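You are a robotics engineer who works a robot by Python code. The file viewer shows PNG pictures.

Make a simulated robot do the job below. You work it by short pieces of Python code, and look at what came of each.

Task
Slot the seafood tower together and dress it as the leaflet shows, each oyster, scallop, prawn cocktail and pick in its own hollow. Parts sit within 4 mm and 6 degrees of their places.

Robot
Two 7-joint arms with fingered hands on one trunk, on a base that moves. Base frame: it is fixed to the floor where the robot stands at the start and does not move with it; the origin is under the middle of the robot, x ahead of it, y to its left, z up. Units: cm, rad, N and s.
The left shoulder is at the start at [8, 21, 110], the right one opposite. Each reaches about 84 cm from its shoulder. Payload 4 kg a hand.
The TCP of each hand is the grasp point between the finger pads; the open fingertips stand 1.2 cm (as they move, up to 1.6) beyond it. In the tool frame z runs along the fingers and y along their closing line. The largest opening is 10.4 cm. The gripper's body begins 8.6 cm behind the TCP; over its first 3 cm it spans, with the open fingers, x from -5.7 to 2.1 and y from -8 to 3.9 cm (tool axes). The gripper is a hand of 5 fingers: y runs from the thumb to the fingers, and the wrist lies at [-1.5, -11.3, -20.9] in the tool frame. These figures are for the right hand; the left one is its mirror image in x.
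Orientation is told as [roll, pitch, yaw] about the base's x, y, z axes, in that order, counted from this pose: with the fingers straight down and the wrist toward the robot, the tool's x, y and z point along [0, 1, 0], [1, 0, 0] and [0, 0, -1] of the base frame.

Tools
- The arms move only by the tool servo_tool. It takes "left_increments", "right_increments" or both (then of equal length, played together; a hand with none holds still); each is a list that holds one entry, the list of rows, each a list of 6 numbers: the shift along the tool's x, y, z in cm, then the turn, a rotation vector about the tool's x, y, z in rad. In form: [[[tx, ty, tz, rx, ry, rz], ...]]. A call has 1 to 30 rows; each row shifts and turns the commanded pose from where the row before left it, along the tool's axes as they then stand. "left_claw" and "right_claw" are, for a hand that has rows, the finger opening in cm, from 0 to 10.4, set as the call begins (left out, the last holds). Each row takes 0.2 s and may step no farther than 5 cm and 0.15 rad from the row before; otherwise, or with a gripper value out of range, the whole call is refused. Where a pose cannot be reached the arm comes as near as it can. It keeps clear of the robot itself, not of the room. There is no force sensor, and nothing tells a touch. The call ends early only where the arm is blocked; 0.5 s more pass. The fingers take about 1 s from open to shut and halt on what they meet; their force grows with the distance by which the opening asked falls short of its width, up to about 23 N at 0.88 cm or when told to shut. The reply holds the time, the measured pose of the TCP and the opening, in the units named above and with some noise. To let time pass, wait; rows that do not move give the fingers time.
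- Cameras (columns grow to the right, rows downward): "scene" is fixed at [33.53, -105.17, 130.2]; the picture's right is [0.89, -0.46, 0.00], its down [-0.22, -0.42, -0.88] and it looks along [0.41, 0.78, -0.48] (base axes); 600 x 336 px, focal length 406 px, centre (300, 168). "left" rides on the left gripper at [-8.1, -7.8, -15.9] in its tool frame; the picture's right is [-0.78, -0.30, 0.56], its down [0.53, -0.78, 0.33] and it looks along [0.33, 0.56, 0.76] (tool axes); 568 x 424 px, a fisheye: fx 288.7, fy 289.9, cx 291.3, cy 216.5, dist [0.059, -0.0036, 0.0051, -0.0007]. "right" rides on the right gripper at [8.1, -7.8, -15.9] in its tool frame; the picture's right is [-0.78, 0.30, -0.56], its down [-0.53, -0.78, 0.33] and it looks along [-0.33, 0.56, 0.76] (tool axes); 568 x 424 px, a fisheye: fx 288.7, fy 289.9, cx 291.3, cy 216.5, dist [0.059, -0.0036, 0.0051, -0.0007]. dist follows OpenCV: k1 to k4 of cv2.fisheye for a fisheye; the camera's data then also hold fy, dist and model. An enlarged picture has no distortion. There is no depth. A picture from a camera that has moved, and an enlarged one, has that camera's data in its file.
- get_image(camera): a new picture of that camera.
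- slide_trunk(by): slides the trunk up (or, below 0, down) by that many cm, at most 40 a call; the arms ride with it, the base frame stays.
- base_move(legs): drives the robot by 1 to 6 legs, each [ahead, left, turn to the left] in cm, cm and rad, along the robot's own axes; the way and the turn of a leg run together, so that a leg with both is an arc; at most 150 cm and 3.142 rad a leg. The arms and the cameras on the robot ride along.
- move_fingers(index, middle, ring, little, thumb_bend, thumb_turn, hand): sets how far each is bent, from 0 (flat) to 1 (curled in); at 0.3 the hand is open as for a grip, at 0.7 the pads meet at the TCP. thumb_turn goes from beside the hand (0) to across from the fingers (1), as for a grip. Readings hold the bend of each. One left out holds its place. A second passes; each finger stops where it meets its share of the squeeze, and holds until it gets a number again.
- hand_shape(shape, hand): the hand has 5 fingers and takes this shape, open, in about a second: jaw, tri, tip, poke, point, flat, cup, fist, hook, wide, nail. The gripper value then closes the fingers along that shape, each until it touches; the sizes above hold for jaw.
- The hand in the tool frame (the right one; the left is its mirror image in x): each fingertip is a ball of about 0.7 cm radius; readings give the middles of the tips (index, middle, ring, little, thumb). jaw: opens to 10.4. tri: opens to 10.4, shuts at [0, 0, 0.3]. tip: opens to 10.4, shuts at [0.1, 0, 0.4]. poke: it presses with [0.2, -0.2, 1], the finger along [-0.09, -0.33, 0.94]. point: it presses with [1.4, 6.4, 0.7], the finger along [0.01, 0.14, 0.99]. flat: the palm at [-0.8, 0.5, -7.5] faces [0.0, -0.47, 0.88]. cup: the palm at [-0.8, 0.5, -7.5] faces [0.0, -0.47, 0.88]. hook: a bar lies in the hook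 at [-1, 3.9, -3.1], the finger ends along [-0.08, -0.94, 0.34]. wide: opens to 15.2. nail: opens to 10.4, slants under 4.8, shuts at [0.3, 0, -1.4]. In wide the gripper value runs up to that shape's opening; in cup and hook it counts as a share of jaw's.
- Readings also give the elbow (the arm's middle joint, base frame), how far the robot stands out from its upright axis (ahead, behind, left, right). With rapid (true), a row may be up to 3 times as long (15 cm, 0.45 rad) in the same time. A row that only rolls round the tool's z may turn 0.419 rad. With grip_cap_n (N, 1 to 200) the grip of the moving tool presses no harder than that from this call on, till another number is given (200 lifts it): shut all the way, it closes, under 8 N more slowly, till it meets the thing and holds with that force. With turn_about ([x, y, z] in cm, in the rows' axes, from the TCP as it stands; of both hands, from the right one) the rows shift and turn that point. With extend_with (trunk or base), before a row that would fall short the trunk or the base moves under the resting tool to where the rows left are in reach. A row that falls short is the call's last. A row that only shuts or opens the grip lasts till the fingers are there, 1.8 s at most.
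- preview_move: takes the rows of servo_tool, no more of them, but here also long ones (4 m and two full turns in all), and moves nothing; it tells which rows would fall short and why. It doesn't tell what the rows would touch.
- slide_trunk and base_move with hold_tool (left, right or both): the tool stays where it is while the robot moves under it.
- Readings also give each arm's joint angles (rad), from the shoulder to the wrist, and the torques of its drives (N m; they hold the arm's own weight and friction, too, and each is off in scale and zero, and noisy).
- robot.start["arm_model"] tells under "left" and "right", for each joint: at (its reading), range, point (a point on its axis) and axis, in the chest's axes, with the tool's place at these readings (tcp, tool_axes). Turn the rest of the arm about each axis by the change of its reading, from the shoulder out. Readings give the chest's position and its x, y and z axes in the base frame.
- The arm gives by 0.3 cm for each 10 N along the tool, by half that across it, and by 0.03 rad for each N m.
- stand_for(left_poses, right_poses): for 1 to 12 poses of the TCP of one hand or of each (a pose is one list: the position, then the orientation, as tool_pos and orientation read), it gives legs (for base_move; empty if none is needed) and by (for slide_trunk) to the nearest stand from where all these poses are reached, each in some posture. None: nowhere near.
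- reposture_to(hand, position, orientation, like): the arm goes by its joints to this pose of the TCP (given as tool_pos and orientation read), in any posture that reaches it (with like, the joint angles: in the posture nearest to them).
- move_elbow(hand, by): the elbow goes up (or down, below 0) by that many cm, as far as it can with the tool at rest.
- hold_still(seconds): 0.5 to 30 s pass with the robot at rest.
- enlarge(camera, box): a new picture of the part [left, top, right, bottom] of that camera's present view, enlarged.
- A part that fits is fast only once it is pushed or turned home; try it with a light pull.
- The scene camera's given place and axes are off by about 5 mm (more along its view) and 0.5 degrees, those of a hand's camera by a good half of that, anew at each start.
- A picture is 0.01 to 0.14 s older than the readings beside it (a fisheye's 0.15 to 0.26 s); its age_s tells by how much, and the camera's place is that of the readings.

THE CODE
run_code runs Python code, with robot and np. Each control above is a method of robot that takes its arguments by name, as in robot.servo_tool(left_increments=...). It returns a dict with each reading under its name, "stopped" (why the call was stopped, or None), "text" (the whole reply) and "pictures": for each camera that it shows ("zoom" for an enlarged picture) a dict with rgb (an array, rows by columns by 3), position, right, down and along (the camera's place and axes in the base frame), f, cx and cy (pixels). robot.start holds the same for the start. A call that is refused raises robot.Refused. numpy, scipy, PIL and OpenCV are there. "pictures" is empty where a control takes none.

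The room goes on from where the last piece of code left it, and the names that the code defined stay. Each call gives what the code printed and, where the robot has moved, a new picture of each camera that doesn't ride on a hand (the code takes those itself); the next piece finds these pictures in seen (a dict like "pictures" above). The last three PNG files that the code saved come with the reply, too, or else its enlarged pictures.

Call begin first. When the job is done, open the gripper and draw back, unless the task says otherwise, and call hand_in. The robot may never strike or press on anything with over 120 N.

Request:
begin()

```text
The code runs in /workdir/runs/start0.
time_s: 0.0
left_tool_pos: [53.32, 7.62, 105.32]
left_orientation: [0.001, 0.003, 0.002]
left_opening: 10.38
left_shape: jaw
left_bend: [0.3, 0.3, 0.3, 0.3, 0.3, 0.97]
left_fingertips: [[-0.62, 5.75, 0.35], [1.15, 5.86, 0.39], [2.83, 5.93, -0.02], [4.31, 5.69, -1.9], [0.0, -5.87, 0.13]]
left_joint angles: [-0.663, 1.278, 0.421, 1.585, -0.719, -2.014, -0.187]
left_joint torques: [0.09, 13.68, -1.76, 0.61, 0.41, 0.61, 0.02]
left_elbow: [29.52, 3.0, 99.61]
right_tool_pos: [38.51, -39.64, 99.46]
right_orientation: [0.002, 0.002, 0.0]
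right_opening: 10.37
right_shape: jaw
right_bend: [0.3, 0.3, 0.3, 0.3, 0.3, 0.97]
right_fingertips: [[0.61, 5.81, 0.35], [-1.06, 5.91, 0.38], [-2.79, 5.96, -0.04], [-4.32, 5.7, -1.94], [-0.01, -5.9, 0.23]]
right_joint angles: [1.285, 1.054, -0.536, 1.984, 1.107, -2.012, 0.103]
right_joint torques: [-0.37, 14.27, 2.7, 0.91, -0.11, 0.78, -0.38]
right_elbow: [13.94, -45.45, 93.53]
trunk travel left (down, up): [-47.5, 36.5]
robot x, y, heading: [-0.1, -0.04, 0.002]
stands out: [60.9, 27.0, 29.9, 52.6]
chest position: [0.31, -0.24, 110.09]
chest axes: [[1.0, 0.0, -0.0023], [0.0, 1.0, 0.0015], [0.0023, -0.0015, 1.0]]
at 0 s; pictures: scene
```

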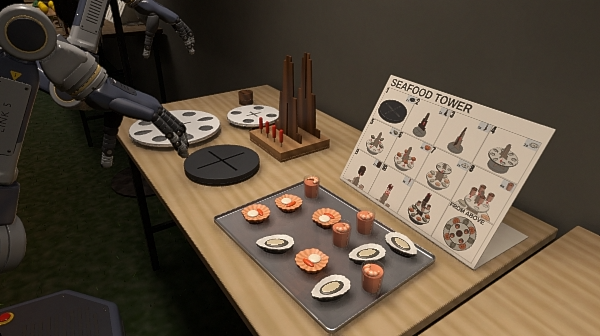

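```python
from PIL import Image
import cv2, json
print(robot.start.keys())
print(robot.start['arm_model'])
p=robot.start['pictures']['scene']
print({k:v for k,v in p.items() if k!='rgb'})
def save(pic,name):
    Image.fromarray(pic['rgb']).save(name)
r=robot.enlarge(camera='scene',box=[340,70,560,275]); print(r['text']); save(r['pictures']['zoom'],'leaf.png'); print(r['pictures']['zoom']['rgb'].shape)
r=robot.enlarge(camera='scene',box=[120,40,340,200]); save(r['pictures']['zoom'],'parts.png')
r=robot.enlarge(camera='scene',box=[205,165,445,335]); save(r['pictures']['zoom'],'tray.png')
```

```text
dict_keys(['stopped', 'text', 'time_s', 'left_tool_pos', 'left_orientation', 'left_opening', 'left_shape', 'left_bend', 'left_fingertips', 'left_joint angles', 'left_joint torques', 'left_elbow', 'right_tool_pos', 'right_orientation', 'right_opening', 'right_shape', 'right_bend', 'right_fingertips', 'right_joint angles', 'right_joint torques', 'right_elbow', 'trunk travel left (down, up)', 'robot x, y, heading', 'stands out', 'chest position', 'chest axes', 'pictures', 'arm_model'])
{'left': {'at': [-0.6634, 1.27723, 0.42115, 1.58389, -0.71873, -2.01394, -0.18605], 'range': [[-1.8675, 1.8675], [-1.15192, 2.16421], [-2.56563, 2.56563], [0.03491, 2.56563], [-2.86234, 2.86234], [-2.00713, 2.00713], [-3.00197, 3.00197]], 'point': [[7.73, 21.18, 7.0], [7.74, 21.17, 0.0], [14.54, 15.86, -2.58], [29.47, 3.15, -10.36], [32.25, 5.94, -1.38], [41.39, 9.37, 16.54], [45.62, 9.37, 10.96]], 'axis': [[-0.0023, 0.0015, 1.0], [-0.6159, -0.7879, -0.0003], [-0.7548, 0.5899, 0.2868], [-0.4698, -0.7913, 0.3914], [-0.4479, -0.1684, -0.8781], [0.1474, -0.9826, 0.1133], [-0.6046, 0.0011, 0.7965]], 'slides': [False, False, False, False, False, False, False], 'tcp': [52.81, 7.84, -4.34], 'tool_axes': [[-0.0001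, 1.0, -0.0015], [1.0, 0.0001, 0.0036], [0.0036, -0.0015, -1.0]]}, 'right': {'at': [1.28491, 1.05435, -0.53512, 1.98374, 1.10671, -2.01306, 0.10297], 'range': [[-1.8675, 1.8675], [-1.15192, 2.16421], [-2.56563, 2.56563], [0.03491, 2.56563], [-2.86234, 2.86234], [-2.00713, 2.00713], [-3.00197, 3.00197]], 'point': [[7.73, -20.82, 7.06], [7.74, -20.83, 0.06], [9.96, -28.35, -4.37], [13.92, -45.36, -16.2], [17.37, -42.71, -7.41], [26.7, -40.78, 10.63], [30.93, -40.79, 5.05]], 'axis': [[0.0023, -0.0015, -1.0], [-0.9594, -0.282, -0.0018], [0.2464, -0.8351, -0.4919], [-0.7553, -0.4835, 0.4424], [0.4573, 0.0947, 0.8842], [0.0817, -0.9946, 0.0642], [0.6046, -0.0018, -0.7965]], 'slides': [False, False, False, False, False, False, False], 'tcp': [38.12, -39.33, -10.26], 'tool_axes': [[0.0002, 1.0, -0.0021], [1.0, -0.0002, 0.0035], [0.0035, -0.0021, -1.0]]}}
{'position': array([  33.53, -105.17,  130.2 ]), 'right': array([ 0.8869, -0.4619,  0.    ]), 'down': array([-0.221 , -0.4242, -0.8782]), 'along': array([ 0.4057,  0.7789, -0.4783]), 'f': 406.0, 'cx': 300.0, 'cy': 168.0, 'age_s': 0.064}
1.64 times; it has an f, cx and cy of its own
(336, 600, 3)
at 0 s; pictures: leaf.png, parts.png, tray.png
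```

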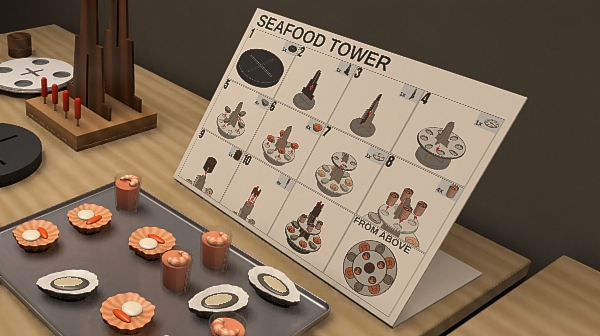

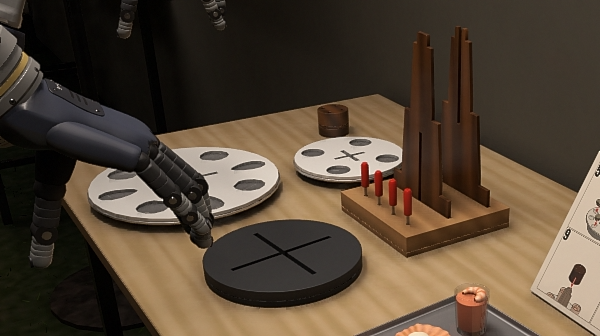

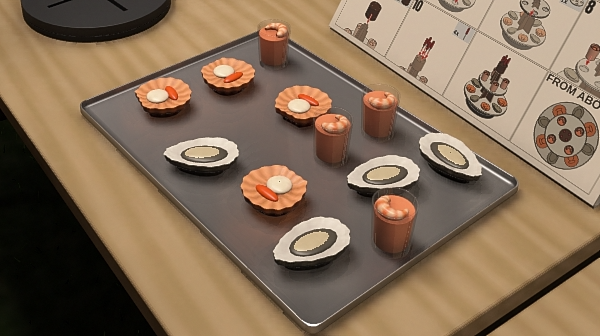

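```python
def zoom(cam,box,name=None):
    r=robot.enlarge(camera=cam,box=box); p=r['pictures']['zoom']
    if name: save(p,name)
    return p
def sheet(pics,name,cols=2,scale=1):
    ims=[p['rgb'] if isinstance(p,dict) else p for p in pics]
    h=max(i.shape[0] for i in ims); w=max(i.shape[1] for i in ims)
    rows=(len(ims)+cols-1)//cols
    S=np.zeros((rows*h,cols*w,3),np.uint8)
    for k,i in enumerate(ims):
        S[(k//cols)*h:(k//cols)*h+i.shape[0],(k%cols)*w:(k%cols)*w+i.shape[1]]=i
    if scale!=1: S=cv2.resize(S,None,fx=scale,fy=scale,interpolation=cv2.INTER_CUBIC)
    Image.fromarray(S).save(name)
ps=[zoom('scene',[370,90,470,146]),zoom('scene',[440,118,540,174]),zoom('scene',[355,120,455,176]),zoom('scene',[420,148,520,204])]
sheet(ps,'l1.png',2,1.3)
ps=[zoom('scene',[340,150,440,206]),zoom('scene',[390,175,490,231]),zoom('scene',[415,198,515,254]),zoom('scene',[430,160,530,216])]
sheet(ps,'l2.png',2,1.3)
```

```text
at 0 s; pictures: l1.png, l2.png
```

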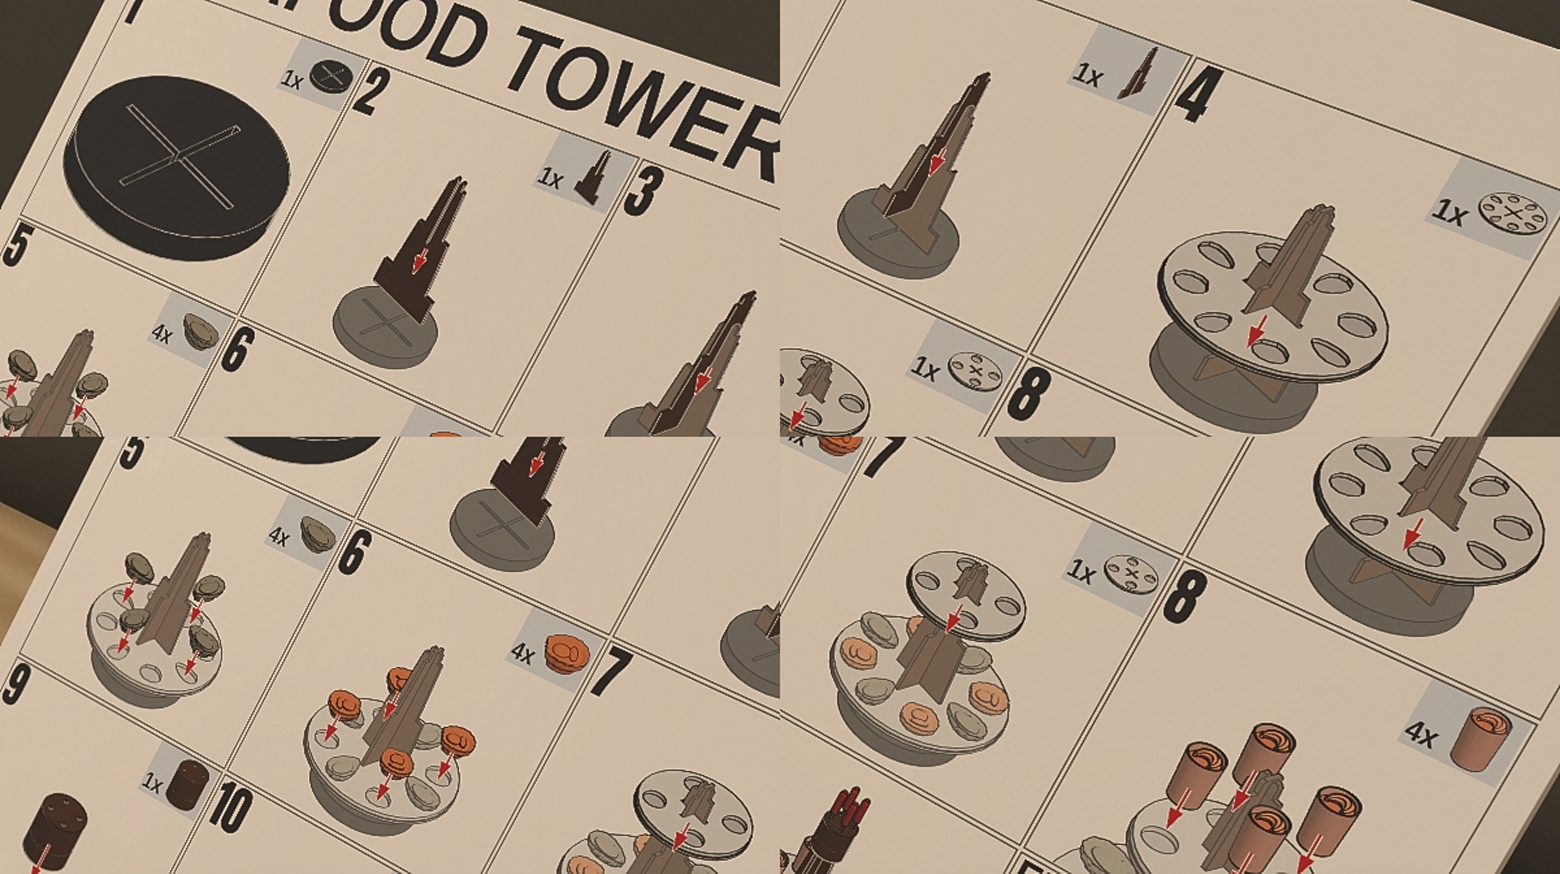

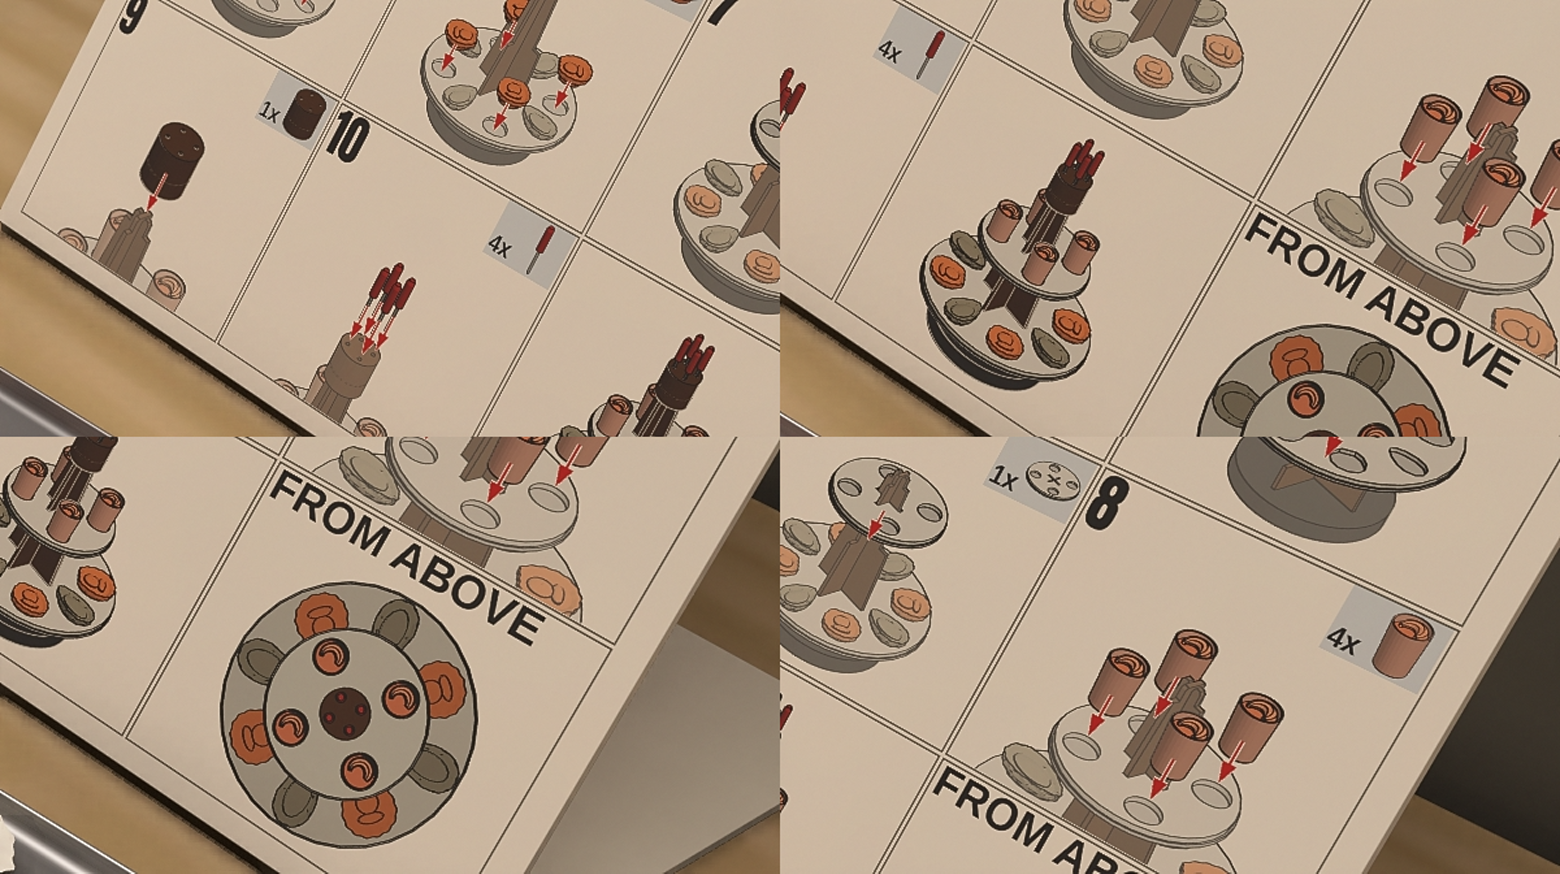

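```python
def img(cam,name=None):
    r=robot.get_image(camera=cam); p=r['pictures'][cam]
    if name: save(p,name)
    return p
pl=img('left'); pr=img('right')
for p in (pl,pr): print({k:v for k,v in p.items() if k!='rgb'})
sheet([pl],'a.png',1,1.8); sheet([pr],'b.png',1,1.8)
ps=[zoom('scene',[240,45,340,101]),zoom('scene',[240,105,340,161]),zoom('scene',[215,80,315,136]),zoom('scene',[175,135,275,191])]
sheet(ps,'l1.png',2,1.3)
```

```text
{'position': array([ 45.58,  -0.49, 121.39]), 'right': array([-0.2958, -0.7751, -0.5582]), 'down': array([-0.7771,  0.5351, -0.3314]), 'along': array([ 0.5556,  0.3358, -0.7606]), 'f': 288.7, 'cx': 291.3, 'cy': 216.5, 'fy': 289.9, 'dist': array([ 0.059 , -0.0036,  0.0051, -0.0007]), 'model': 'fisheye', 'age_s': 0.225}
{'position': array([ 30.83, -31.6 , 115.34]), 'right': array([ 0.2963, -0.7775,  0.5547]), 'down': array([-0.7788, -0.5329, -0.3311]), 'along': array([ 0.553 , -0.3338, -0.7634]), 'f': 288.7, 'cx': 291.3, 'cy': 216.5, 'fy': 289.9, 'dist': array([ 0.059 , -0.0036,  0.0051, -0.0007]), 'model': 'fisheye', 'age_s': 0.235}
at 0 s; pictures: a.png, b.png, l1.png
```

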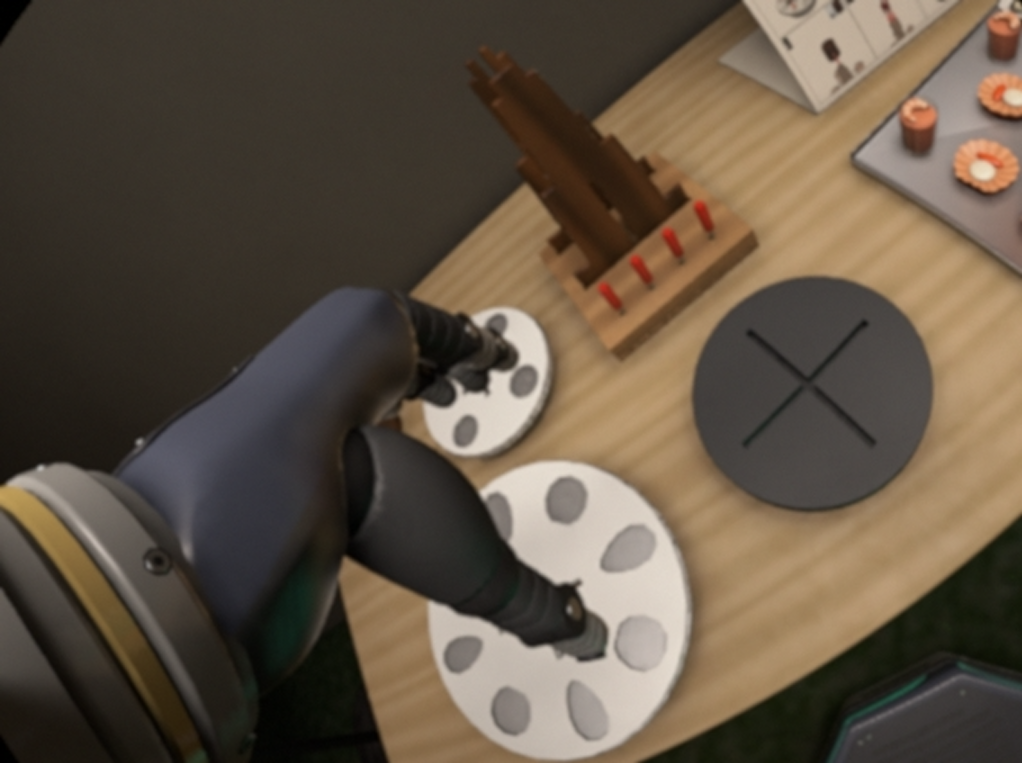

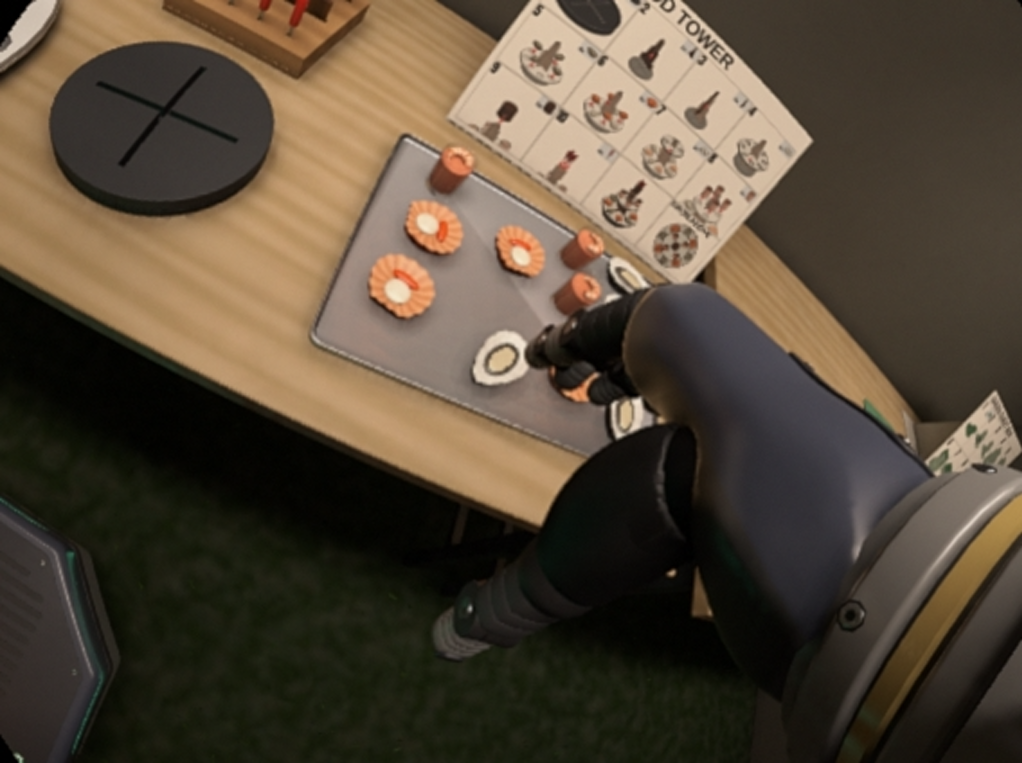

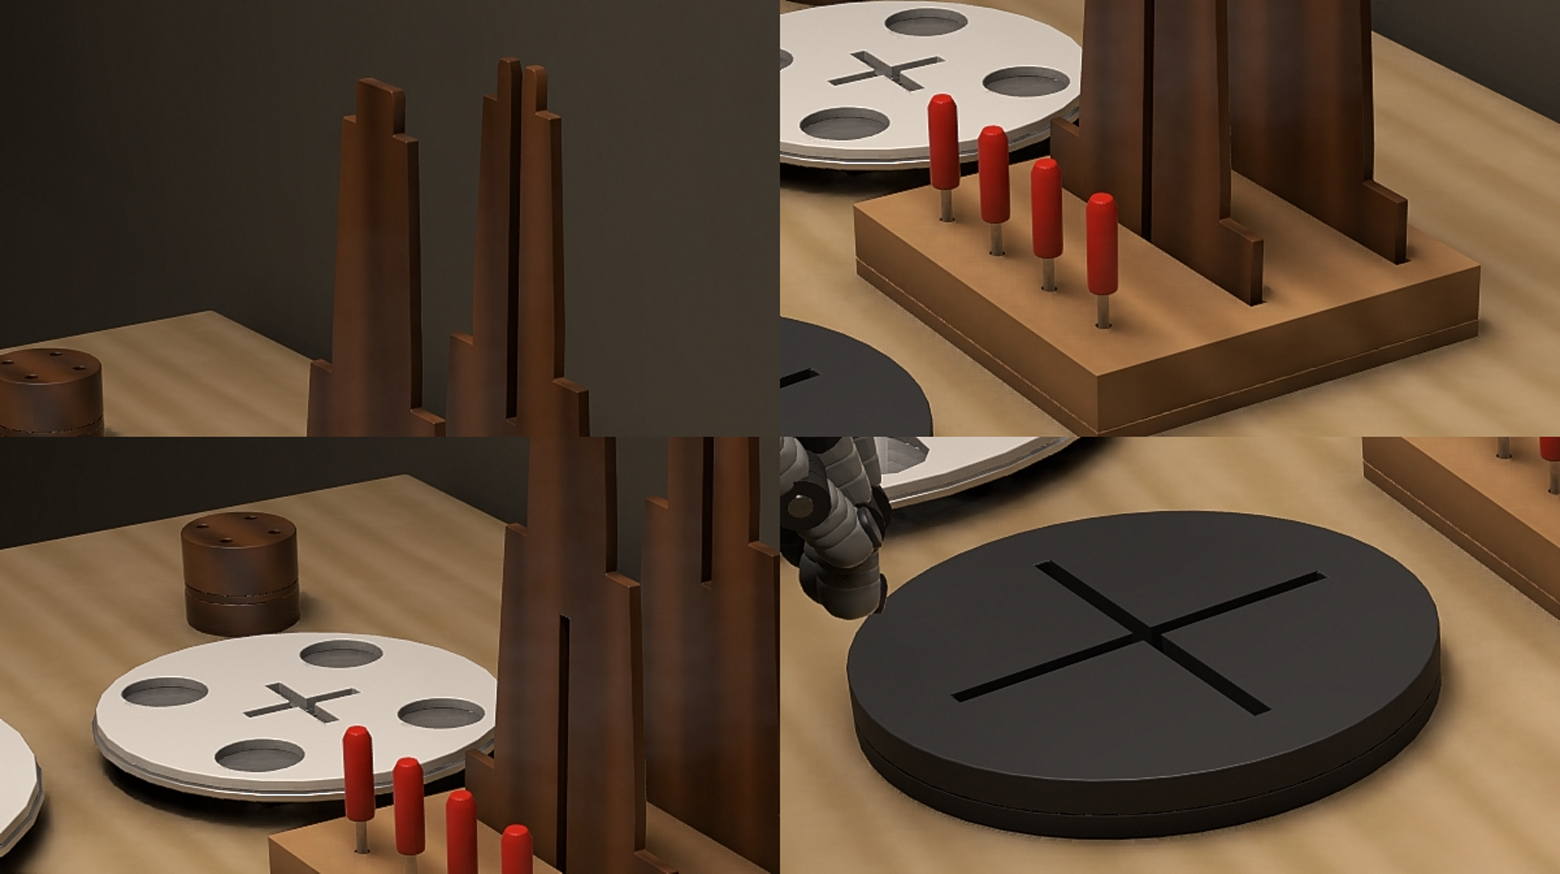

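```python
lib = r'''
import numpy as np, cv2, time
from PIL import Image, ImageDraw
from scipy.spatial.transform import Rotation as Rot
from scipy.optimize import least_squares
np.set_printoptions(precision=3,suppress=True,linewidth=160)
R0=np.array([[0,1,0],[1,0,0],[0,0,-1.]]).T
def o2R(o): return Rot.from_euler('xyz',o).as_matrix()@R0
def R2o(R): return Rot.from_matrix(R@R0.T).as_euler('xyz')
def camR(p): 
    M=np.array([p['right'],p['down'],p['along']]).T
    U,S,V=np.linalg.svd(M); return U@V
def ray(p,u,v):
    fy=p.get('fy',p['f'])
    x=(u-p['cx'])/p['f']; y=(v-p['cy'])/fy
    if p.get('model')=='fisheye':
        td=np.hypot(x,y); k=p['dist']; t=td
        for _ in range(20):
            t-= (t*(1+k[0]*t**2+k[1]*t**4+k[2]*t**6+k[3]*t**8)-td)/(1+3*k[0]*t**2+5*k[1]*t**4+7*k[2]*t**6+9*k[3]*t**8)
        s=np.sin(t)/max(td,1e-9); d=np.array([x*s,y*s,np.cos(t)])
    else:
        d=np.array([x,y,1.]); d/=np.linalg.norm(d)
    return camR(p)@d
def proj(p,P):
    P=np.asarray(P,float); one=P.ndim==1
    c=(np.atleast_2d(P)-p['position'])@camR(p); fy=p.get('fy',p['f'])
    if p.get('model')=='fisheye':
        r=np.hypot(c[:,0],c[:,1]); t=np.arctan2(r,c[:,2]); k=p['dist']
        td=t*(1+k[0]*t**2+k[1]*t**4+k[2]*t**6+k[3]*t**8); s=td/np.maximum(r,1e-9)
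        o=np.stack([p['f']*c[:,0]*s+p['cx'],fy*c[:,1]*s+p['cy']],1)
    else:
        o=np.stack([p['f']*c[:,0]/c[:,2]+p['cx'],fy*c[:,1]/c[:,2]+p['cy']],1)
    return o[0] if one else o
def onz(p,u,v,z):
    d=ray(p,u,v); return p['position']+d*(z-p['position'][2])/d[2]
def onplane(p,u,v,P0,n):
    d=ray(p,u,v); n=np.asarray(n,float); return p['position']+d*((np.asarray(P0)-p['position'])@n)/(d@n)
def tri(obs):
    A=np.zeros((3,3)); b=np.zeros(3); ds=[]
    for p,u,v in obs:
        d=ray(p,u,v); M=np.eye(3)-np.outer(d,d); A+=M; b+=M@p['position']; ds.append((M,p['position']))
    X=np.linalg.solve(A,b)
    return X,[round(float(np.linalg.norm(M@(X-c))),3) for M,c in ds]
'''
open('lib.py','w').write(lib); exec(lib)
S=robot.start['pictures']['scene']
s=1.8
# base cross ends
ZB=ps[3]
def z_(p,x,y,ox,oy,sc=1.3): return (p,(x-ox)/sc,(y-oy)/sc)
print({k:v for k,v in ZB.items() if k!='rgb'})
print('centre',tri([z_(ZB,1148,632,780,437),(pl,808/s,382/s),(pr,165/s,112/s)]))
print('-y end',tri([z_(ZB,1263,712,780,437),(pl,866/s,322/s),(pr,237/s,140/s)]))
print('+y end',tri([z_(ZB,1044,564,780,437),(pl,745/s,445/s),(pr,98/s,84/s)]))
print('+x end',tri([z_(ZB,1321,573,780,437),(pl,750/s,331/s),(pr,204/s,68/s)]))
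print('-x end',tri([z_(ZB,955,697,780,437),(pl,874/s,443/s),(pr,122/s,164/s)]))
print('tray corner',tri([(S,215,217),(pr,313/s,338/s)]))
print('leaflet corner',tri([(S,340,177),(pl,818/s,112/s),(pr,448/s,118/s)]))
```

```text
{'position': array([  33.53, -105.17,  130.2 ]), 'right': array([ 0.887, -0.462,  0.   ]), 'down': array([-0.221, -0.424, -0.878]), 'along': array([ 0.406,  0.779, -0.478]), 'f': 2436.0, 'cx': 750.0, 'cy': 198.0, 'age_s': 0.064}
centre (array([60.912, -5.729, 77.914]), [0.141, 0.34, 0.209])
-y end (array([ 62.666, -12.929,  77.856]), [0.234, 0.192, 0.167])
+y end (array([59.26 ,  1.586, 77.817]), [0.163, 0.289, 0.137])
+x end (array([68.049, -4.104, 77.974]), [0.137, 0.27, 0.198])
-x end (array([53.594, -7.458, 78.043]), [0.29, 0.297, 0.109])
tray corner (array([ 51.267, -29.426,  76.501]), [0.03, 0.03])
leaflet corner (array([ 86.785, -26.295,  76.155]), [0.191, 0.274, 0.17])
at 0 s; pictures: none, as the robot has not moved
```

```python
r=robot.get_image(camera='left'); print(r.keys()); print(r['text'])
for i in range(3):
    t=time.time(); r=robot.hold_still(seconds=0.5); print(time.time()-t, r['time_s'],r['left_tool_pos'],r['left_orientation'],r['right_tool_pos'],r['right_orientation'])
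print(r['text'])
r=robot.preview_move(left_increments=[[[0,0,-5,0,0,0]]]); print(r['text'])
for nm,(u,v) in dict(big=(176,129),small=(253,116),cap=(246,97),rack1=(281,153),rack2=(329,139),rack3=(250,131)).items():
    print(nm,onz(S,u,v,77.5))
```

```text
dict_keys(['stopped', 'text', 'taken', 'pictures'])
taken
0.3714888095855713 0.5 [53.33, 7.62, 105.33] [0.003, 0.003, 0.002] [38.48, -39.62, 99.46] [0.002, 0.002, 0.0]
0.38825273513793945 1.0 [53.32, 7.62, 105.3] [0.001, 0.003, 0.002] [38.49, -39.62, 99.46] [0.002, 0.002, 0.0]
0.36917710304260254 1.5 [53.32, 7.62, 105.29] [0.001, 0.003, 0.002] [38.49, -39.62, 99.46] [0.002, 0.002, 0.0]
time_s: 1.5
left_tool_pos: [53.32, 7.62, 105.29]
left_orientation: [0.001, 0.003, 0.002]
left_opening: 10.38
left_shape: jaw
left_bend: [0.3, 0.3, 0.3, 0.3, 0.3, 0.97]
left_fingertips: [[-0.62, 5.75, 0.35], [1.15, 5.86, 0.39], [2.83, 5.93, -0.02], [4.31, 5.69, -1.9], [0.0, -5.87, 0.13]]
left_joint angles: [-0.663, 1.278, 0.421, 1.583, -0.719, -2.014, -0.187]
left_joint torques: [0.08, 13.81, -1.71, 0.52, 0.35, 0.62, 0.02]
left_elbow: [29.52, 3.0, 99.61]
right_tool_pos: [38.49, -39.62, 99.46]
right_orientation: [0.002, 0.002, 0.0]
right_opening: 10.37
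right_shape: jaw
right_bend: [0.3, 0.3, 0.3, 0.3, 0.3, 0.97]
right_fingertips: [[0.61, 5.81, 0.35], [-1.06, 5.91, 0.38], [-2.79, 5.96, -0.04], [-4.32, 5.7, -1.94], [-0.01, -5.9, 0.23]]
right_joint angles: [1.285, 1.054, -0.534, 1.983, 1.108, -2.014, 0.105]
right_joint torques: [-0.61, 14.39, 2.38, 0.9, -0.11, 0.75, -0.36]
right_elbow: [14.23, -45.36, 93.65]
trunk travel left (down, up): [-47.5, 36.5]
robot x, y, heading: [-0.1, -0.04, 0.002]
stands out: [60.9, 27.0, 29.9, 52.6]
chest position: [0.31, -0.24, 110.09]
chest axes: [[1.0, 0.0, -0.0023], [0.0, 1.0, 0.0015], [0.0023, -0.0015, 1.0]]
every row is in reach
left fingertips at the last pose, as now bent (base frame): [[59.0, 7.0, 110.2], [59.1, 8.7, 110.1], [59.2, 10.4, 110.5], [58.9, 11.9, 112.4], [47.3, 7.6, 110.3]]
big [54.402 23.354 77.5  ]
small [81.257 22.567 77.5  ]
cap [86.494 43.249 77.5  ]
rack1 [77.539 -8.698 77.5  ]
rack2 [95.009 -6.739 77.5  ]
rack3 [75.421 10.539 77.5  ]
at 2 s; pictures: scene
```

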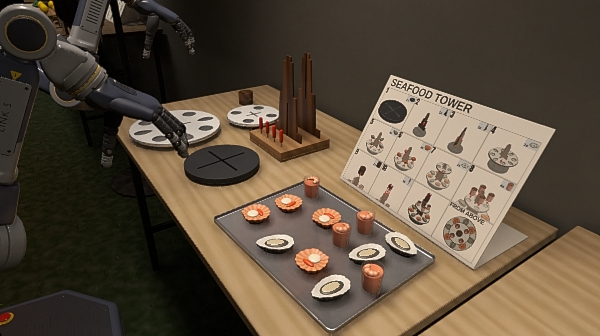

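```python
lib2 = r'''
ST={}
def upd(r):
    for k,v in r.items():
        if k not in('pictures',): ST[k]=v
    return r
def pose(h): return np.array(ST[h+'_tool_pos'],float), o2R(ST[h+'_orientation'])
def still(t=0.5): return upd(robot.hold_still(seconds=t))
def avgpose(h,n=3):
    ps=[];os=[]
    for i in range(n):
        still(); p,R=pose(h); ps.append(p); os.append(R)
    return np.mean(ps,0), Rot.from_matrix(os).mean().as_matrix()
def path_rows(p0,Ra,wps,step=2.5,astep=0.1,n=None):
    rows=[]; p=np.array(p0,float); R=Ra.copy()
    for p1,R1 in wps:
        p1=np.array(p1,float); rv=Rot.from_matrix(R.T@R1).as_rotvec()
        m=n or int(max(1,np.ceil(np.linalg.norm(p1-p)/step-1e-6),np.ceil(np.linalg.norm(rv)/astep-1e-6)))
        dp=(p1-p)/m; dR=Rot.from_rotvec(rv/m).as_matrix()
        for i in range(m):
            rows.append([float(x) for x in list(R.T@dp)+list(rv/m)]); R=R@dR; p=p+dp
    return rows
def short(r):
    L=[l for l in r['text'].split('\n') if not any(l.startswith(k) for k in ('time_s','left_','right_','trunk travel','robot x','stands out','chest '))]
    return ' | '.join(L)
def play(h,rows,claw=None,**kw):
    r=None
    for i in range(0,len(rows),30):
        a={h+'_increments':[rows[i:i+30]]}; a.update(kw)
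        if claw is not None and i==0: a[h+'_claw']=float(claw)
        r=upd(robot.servo_tool(**a))
        s=short(r)
        if r['stopped'] or s.strip(): print('  [%s] stopped=%s %s'%(h,r['stopped'],s))
        if r['stopped']: break
    return r
def err(h,p,R):
    q,Q=pose(h); return np.array(p)-q, Rot.from_matrix(R@Q.T).as_rotvec()
def show(h):
    print(h,'pos',ST[h+'_tool_pos'],'ori',ST[h+'_orientation'],'open',ST[h+'_opening'],'q',ST[h+'_joint angles'],'elb',ST[h+'_elbow'])
AM=robot.start['arm_model']
def fk(h,q,full=False):
    m=AM[h]; T=np.eye(4); pts=[]
    for i in range(7):
        a=np.array(m['axis'][i]); a=a/np.linalg.norm(a); c=np.array(m['point'][i])
        pts.append(T[:3,:3]@c+T[:3,3])
        K=np.array([[0,-a[2],a[1]],[a[2],0,-a[0]],[-a[1],a[0],0]]); t=q[i]-m['at'][i]
        Ri=np.eye(3)+np.sin(t)*K+(1-np.cos(t))*K@K
        Ti=np.eye(4); Ti[:3,:3]=Ri; Ti[:3,3]=c-Ri@c; T=T@Ti
    p=T[:3,:3]@np.array(m['tcp'])+T[:3,3]; R=T[:3,:3]@np.array(m['tool_axes']).T
    return (p,R,np.array(pts)) if full else (p,R)
def chest():
    return np.array(ST['chest position'],float), np.array(ST['chest axes'],float).T
def ik(h,p,R,ch=None,q0=None,tries=1,w=0.3):
    c,C=ch if ch is not None else chest()
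    pl=C.T@(np.array(p)-c); Rl=C.T@R; rg=np.array(AM[h]['range']); mid=rg.mean(1); half=(rg[:,1]-rg[:,0])/2
    def f(q):
        a,B=fk(h,q); return np.r_[a-pl,30*Rot.from_matrix(B@Rl.T).as_rotvec(),w*((q-mid)/half)**3]
    best=None; rng=np.random.default_rng(0)
    for t in range(tries):
        s=np.array(q0 if q0 is not None else ST[h+'_joint angles'],float) if t==0 else mid+half*rng.uniform(-.7,.7,7)
        s=np.clip(s,rg[:,0]+1e-3,rg[:,1]-1e-3)
        o=least_squares(f,s,bounds=(rg[:,0],rg[:,1]),max_nfev=60,ftol=1e-4)
        if best is None or o.cost<best.cost-1e-3: best=o
    q=best.x; e=np.linalg.norm(best.fun[:6]); mg=np.minimum(q-rg[:,0],rg[:,1]-q)
    return q,round(float(e),2),round(float(mg.min()),2), c+C@fk(h,q,True)[2][3]
'''
open('lib2.py','w').write(lib2); exec(lib2); still()
for h in ('left','right'):
    p,R=fk(h,ST[h+'_joint angles']); c,C=chest(); print(c+C@p,R2o(C@R),ST[h+'_tool_pos'])
a=zoom('left',[230,240,400,424]); b=zoom('left',[220,150,330,260]); c=zoom('left',[250,20,430,210]); d=zoom('left',[375,145,525,290])
print({k:v for k,v in a.items() if k!='rgb'})
sheet([a,b,c,d],'a.png',2,1.3)
```

```text
[ 53.121   7.619 105.66 ] [ 0.001 -0.001 -0.   ] [53.32, 7.62, 105.3]
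[ 38.386 -39.549  99.683] [ 0.002 -0.001 -0.002] [38.49, -39.62, 99.46]
{'position': array([ 45.6 ,  -0.51, 121.36]), 'right': array([-0.296, -0.774, -0.559]), 'down': array([-0.777,  0.535, -0.33 ]), 'along': array([ 0.555,  0.337, -0.761]), 'f': 713.8, 'cx': 208.8, 'cy': -58.2, 'age_s': 0.236}
at 2 s; pictures: scene, a.png
```

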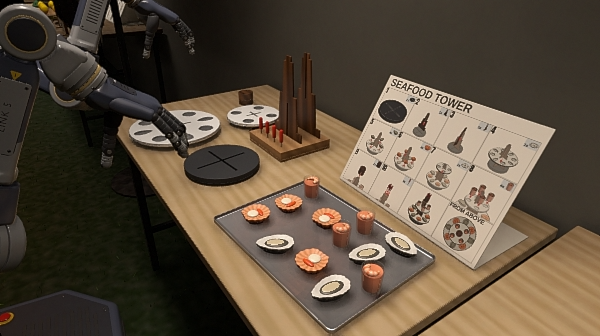

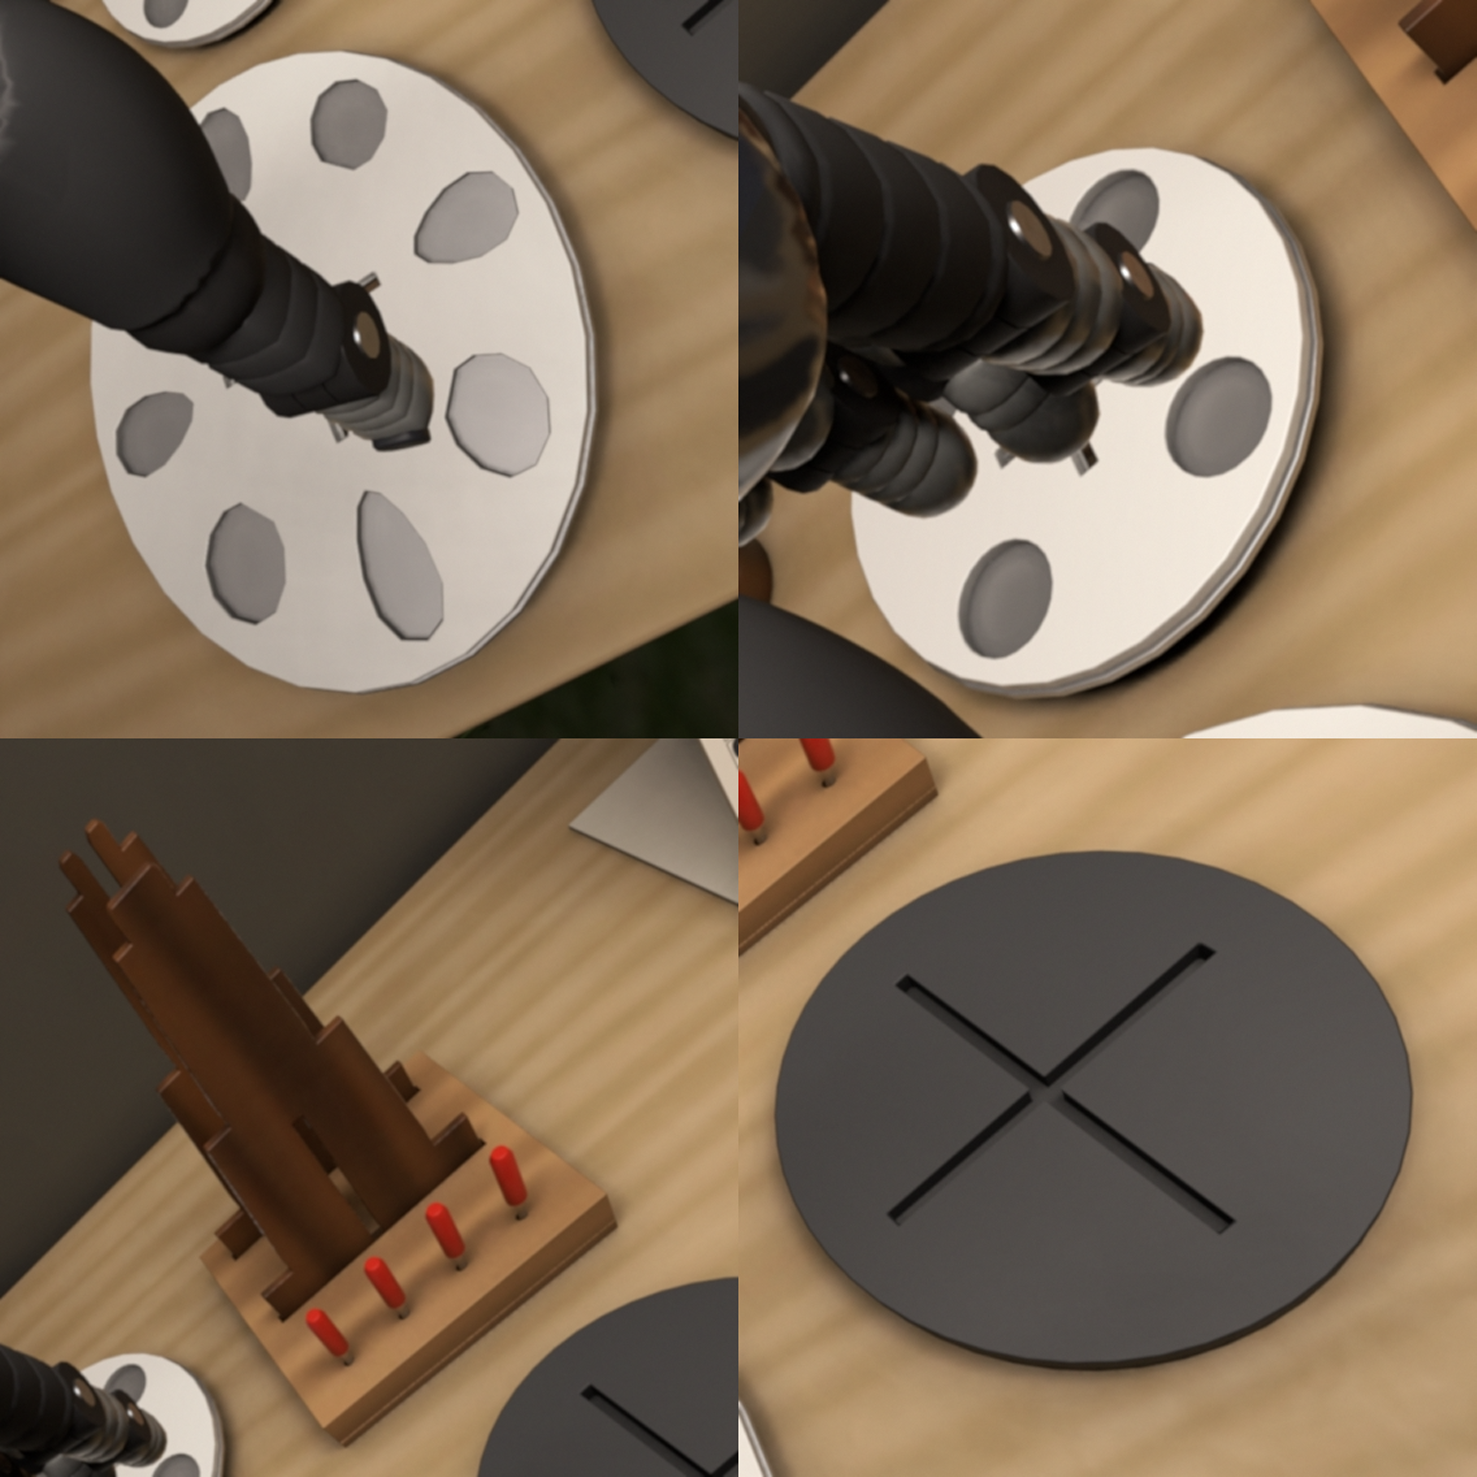

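```python
r=upd(robot.slide_trunk(by=12)); print(short(r)); show('left'); show('right'); print(ST['chest position'],ST['chest axes'])
CAM={'left':(np.array([-8.1,-7.8,-15.9]),), 'right':(np.array([8.1,-7.8,-15.9]),)}
for h in ('left','right'):
    p,R=avgpose(h); pic=img(h)
    print(h,R.T@(pic['position']-p),(R.T@camR(pic)).T)
    CAM[h]=(R.T@(pic['position']-p),R.T@camR(pic))
for h,sg in (('left',1),('right',-1)):
  for P,o in [([50,25,100],[0,0,0]),([55,30,100],[0,0,-.6]),([50,20,100],[0,0,.6]),([50,30,100],[0,.3,-.3]),([55,30,100],[0,-.4,-.3]),([55,35,100],[-.4,0,-.6]),([55,15,100],[.4,0,0]),([60,35,100],[0,0,-1.2]),([45,35,95],[0,-.6,-.6])]:
    if h=='left': print(P,o,ik(h,P,o2R(o),tries=2))
```

```text
left pos [53.39, 7.49, 117.35] ori [0.003, 0.004, 0.002] open 10.38 q [-0.665, 1.279, 0.421, 1.583, -0.721, -2.016, -0.187] elb [29.65, 2.99, 111.59]
right pos [38.64, -39.6, 111.29] ori [0.002, 0.004, 0.0] open 10.37 q [1.281, 1.054, -0.532, 1.981, 1.105, -2.016, 0.103] elb [14.23, -45.32, 105.32]
[0.34, -0.11, 121.92] [[1.0, 0.0, -0.0025], [0.0, 1.0, 0.0016], [0.0025, -0.0016, 1.0]]
left [ -8.042  -7.784 -15.901] [[-0.775 -0.297  0.558]
 [ 0.537 -0.775  0.333]
 [ 0.334  0.558  0.76 ]]
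right [  8.262  -7.982 -15.788] [[-0.775  0.296 -0.558]
 [-0.535 -0.778  0.33 ]
 [-0.336  0.554  0.761]]
[50, 25, 100] [0, 0, 0] (array([-0.783,  1.427,  1.51 ,  1.922, -0.871, -1.398, -1.148]), 0.01, 0.61, array([ 27.67 ,  -1.283, 117.508]))
[55, 30, 100] [0, 0, -0.6] (array([ 0.679,  0.854, -0.412,  1.469,  0.821, -1.721, -0.568]), 0.03, 0.29, array([ 24.222,  35.159, 100.844]))
[50, 20, 100] [0, 0, 0.6] (array([-1.061,  1.107,  1.24 ,  1.873, -1.157, -1.349, -0.046]), 0.0, 0.66, array([ 19.363,  -3.002, 107.918]))
[50, 30, 100] [0, 0.3, -0.3] (array([ 1.072,  1.472, -1.42 ,  1.565,  1.409, -1.38 ,  0.179]), 0.0, 0.63, array([ 20.592,  48.216, 118.67 ]))
[55, 30, 100] [0, -0.4, -0.3] (array([ 1.274,  0.751, -1.082,  1.793,  0.968, -1.039, -0.219]), 0.01, 0.59, array([12.152, 40.506, 99.351]))
[55, 35, 100] [-0.4, 0, -0.6] (array([ 0.93 ,  1.172, -0.841,  0.953,  1.513, -1.614, -0.589]), 0.0, 0.39, array([ 23.075,  43.726, 109.055]))
[55, 15, 100] [0.4, 0, 0] (array([-1.03 ,  0.999,  1.037,  1.645, -1.084, -1.322, -0.45 ]), 0.01, 0.69, array([ 19.278,  -0.968, 104.839]))
[60, 35, 100] [0, 0, -1.2] (array([ 0.807,  1.503, -1.433,  0.68 , -1.091,  1.456,  1.781]), 0.0, 0.55, array([ 27.314,  44.06 , 119.621]))
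[45, 35, 95] [0, -0.6, -0.6] (array([ 1.142,  0.306, -0.262,  1.662,  1.313, -1.593, -1.171]), 0.0, 0.41, array([10.577, 27.821, 92.737]))
at 7 s; pictures: scene
```

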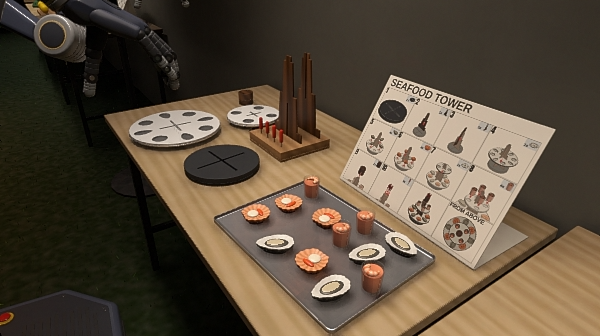

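```python
lib3=r'''
def goto(h,p,R=None,step=2.5,astep=0.1,claw=None,fix=0,tol=0.04,**kw):
    p0,Ra=pose(h); R=Ra if R is None else (o2R(R) if np.ndim(R)==1 else R)
    r=play(h,path_rows(p0,Ra,[(p,R)],step,astep),claw,**kw)
    for i in range(fix):
        if r['stopped']: break
        still(); e,w=err(h,p,R)
        if np.linalg.norm(e)<tol and np.linalg.norm(w)<0.004: break
        if np.linalg.norm(e)>1.5: break
        p0,Ra=pose(h); r=play(h,path_rows(p0,Ra,[(p,R)],n=1),**kw)
    e,w=err(h,p,R); 
    return e,w
def repost(h,p,R,like=None):
    o=R if np.ndim(R)==1 else R2o(R)
    a=dict(hand=h,position=[float(x) for x in p],orientation=[float(x) for x in o])
    if like is not None: a['like']=[float(x) for x in like]
    r=upd(robot.reposture_to(**a)); print('repost',r['stopped'],short(r)); return r
'''
open('lib3.py','w').write(lib3); exec(lib3)
q=ik('left',[50,28,105],o2R([0,0,-.5]),q0=[0.9,1.1,-0.9,1.6,1.1,-1.5,-0.3]); print(q)
repost('left',[50,28,105],[0,0,-.5],q[0]); show('left')
for k in range(2):
  for h in ('left','right'):
    p,R=avgpose(h); pic=img(h)
    print(h,p,R.T@(pic['position']-p),Rot.from_matrix(R.T@camR(pic)@CAM[h][1].T).as_rotvec())
sheet([img('left')],'a.png',1,1.5)
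```

```text
(array([ 1.202,  1.345, -1.219,  1.738,  1.416, -1.303, -0.037]), 0.0, 0.67, array([ 16.781,  48.888, 114.539]))
repost None 
left pos [50.01, 28.11, 105.12] ori [-0.001, 0.0, -0.503] open 10.38 q [1.201, 1.314, -1.194, 1.745, 1.395, -1.328, -0.047] elb [16.9, 48.57, 113.87]
left [ 50.01  28.11 105.11] [ -8.129  -7.795 -15.834] [ 0.001 -0.    -0.001]
right [ 38.58 -39.5  111.43] [  8.092  -7.832 -15.848] [-0.001  0.    -0.001]
left [ 50.01  28.11 105.11] [ -8.129  -7.795 -15.834] [ 0.001 -0.    -0.001]
right [ 38.58 -39.5  111.43] [  8.092  -7.832 -15.848] [-0.001  0.    -0.001]
at 18 s; pictures: scene, a.png
```

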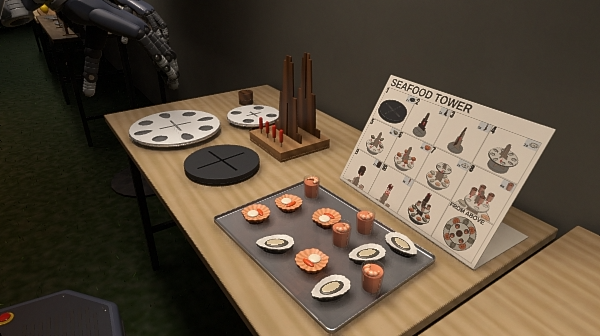

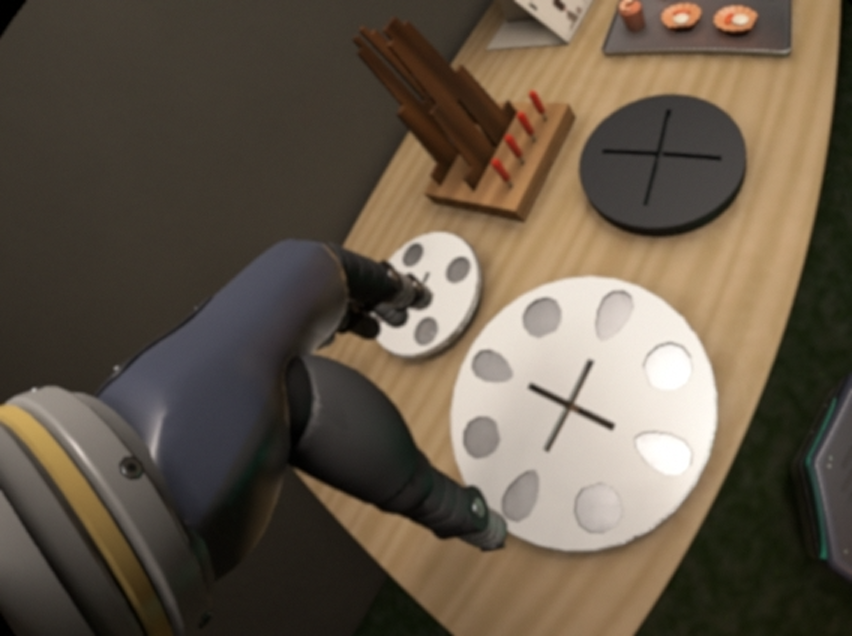

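```python
lib4=r'''
CORR={'left':np.zeros(6),'right':np.zeros(6),'scene':np.zeros(6)}
def corrected(p,c):
    q=dict(p); R=camR(p['raw']); q['position']=p['raw']['position']+R@c[:3]
    R2=R@Rot.from_rotvec(c[3:6]).as_matrix(); q['right'],q['down'],q['along']=R2[:,0],R2[:,1],R2[:,2]
    return q
def wrap(p,cam):
    p=dict(p); p['cam']=cam; p['raw']={k:np.array(p[k]) for k in('position','right','down','along')}
    return corrected(p,CORR[cam])
def img(cam,name=None):
    p=wrap(robot.get_image(camera=cam)['pictures'][cam],cam)
    if name: save(p,name)
    return p
def zoom(cam,box,name=None):
    p=wrap(robot.enlarge(camera=cam,box=[int(round(b)) for b in box])['pictures']['zoom'],cam)
    if name: save(p,name)
    return p
def zoomat(cam,P,rad,base=None,minpx=None):
    b=base or img(cam); H,W=b['rgb'].shape[:2]; P=np.array(P,float)
    d=np.linalg.norm(P-b['position']); u,v=proj(b,P)
    if (P-b['position'])@b['along']<0 or not(0<u<W and 0<v<H): return None
    r=b['f']*rad/d
    if cam=='scene': hw,hh=max(50,r*600/336),max(28,r)
    else: hw=hh=max(r,minpx or 30)
    u=np.clip(u,hw,W-hw); v=np.clip(v,hh,H-hh)
    return zoom(cam,[max(0,u-hw),max(0,v-hh),min(W,u+hw),min(H,v+hh)])
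def ortho(p,c,half,res=20,z=None,ex=None,ey=None):
    # top view: image up = +x, image left = +y (default)
    c=np.array(c,float); n=int(2*half*res); g=(np.arange(n)-(n-1)/2)/res
    ex=np.array([0,-1,0.]) if ex is None else np.array(ex,float); ey=np.array([-1,0,0.]) if ey is None else np.array(ey,float)
    P=c+g[None,:,None]*ex+g[:,None,None]*ey
    uv=proj(p,P.reshape(-1,3)).reshape(n,n,2).astype(np.float32)
    return cv2.remap(p['rgb'],uv[...,0]-PO,uv[...,1]-PO,cv2.INTER_CUBIC)
PO=0.5
'''
open('lib4.py','w').write(lib4); exec(lib4)
TG=dict(base=([60.9,-5.7,77.9],11.5),big=([54.4,23.3,77.5],15),small=([81,22.5,77.5],10),rack=([80,0,79],10))
CAL=[]
def grab(h):
    still(); still(); b=img(h); out={}
    for k,(P,rad) in TG.items():
        try: z=zoomat(h,P,rad,b)
        except robot.Refused as e: z=None
        if z is not None: z['tg']=k; z['view']=len(VIEWS); CAL.append(z)
    VIEWS.append(b); return b
VIEWS=[]
grab('left')
for P,o in [([55,10,100],[0,0,-.3]),([56,12,94],[0,0,-1.0]),([62,38,100],[0,0,-1.2]),([50,35,95],[0,-.45,-.6]),([50,12,95],[0,-.4,-.1]),([52,8,104],[0.2,0.2,.4]),([62,28,106],[-0.3,0.2,0.0]),([60,38,100],[0,0,0.2])]:
    e=goto('left',P,o,step=3,astep=0.12); print(e); b=grab('left')
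sheet(VIEWS,'a.png',3,0.9)
```

```text
[left] stopped=None left joints allow a turn about the tool's z of: [2.269, -2.618]
(array([-0.11,  0.07,  0.1 ]), array([-0.004, -0.002,  0.   ]))
  [left] stopped=None left joints allow a turn about the tool's z of: [1.745, -3.491]
(array([ 0.08,  0.24, -0.06]), array([ 0.005, -0.   ,  0.002]))
  [left] stopped=None left joints allow a turn about the tool's z of: [0.0, -3.316]
(array([ 0.14, -0.13,  0.15]), array([ 0.003,  0.004, -0.001]))
  [left] stopped=None left joints allow a turn about the tool's z of: [2.443, -3.316]
(array([ 0.03, -0.08, -0.13]), array([-0.007,  0.003, -0.001]))
  [left] stopped=None left joints allow a turn about the tool's z of: [4.363, -1.222]
(array([-0.09,  0.14, -0.16]), array([0.005, 0.003, 0.001]))
  [left] stopped=None left joints allow a turn about the tool's z of: [2.443, -1.222]
(array([-0.06, -0.2 ,  0.18]), array([ 0.   , -0.003, -0.004]))
  [left] stopped=None left joints allow a turn about the tool's z of: [1.222, -1.745]
(array([-0.11,  0.02, -0.08]), array([-0.001, -0.002,  0.007]))
  [left] stopped=None left joints allow a turn about the tool's z of: [1.745, -2.094]
(array([ 0.2 ,  0.18, -0.1 ]), array([ 0.001, -0.001, -0.005]))
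at 44 s; pictures: scene, a.png
```

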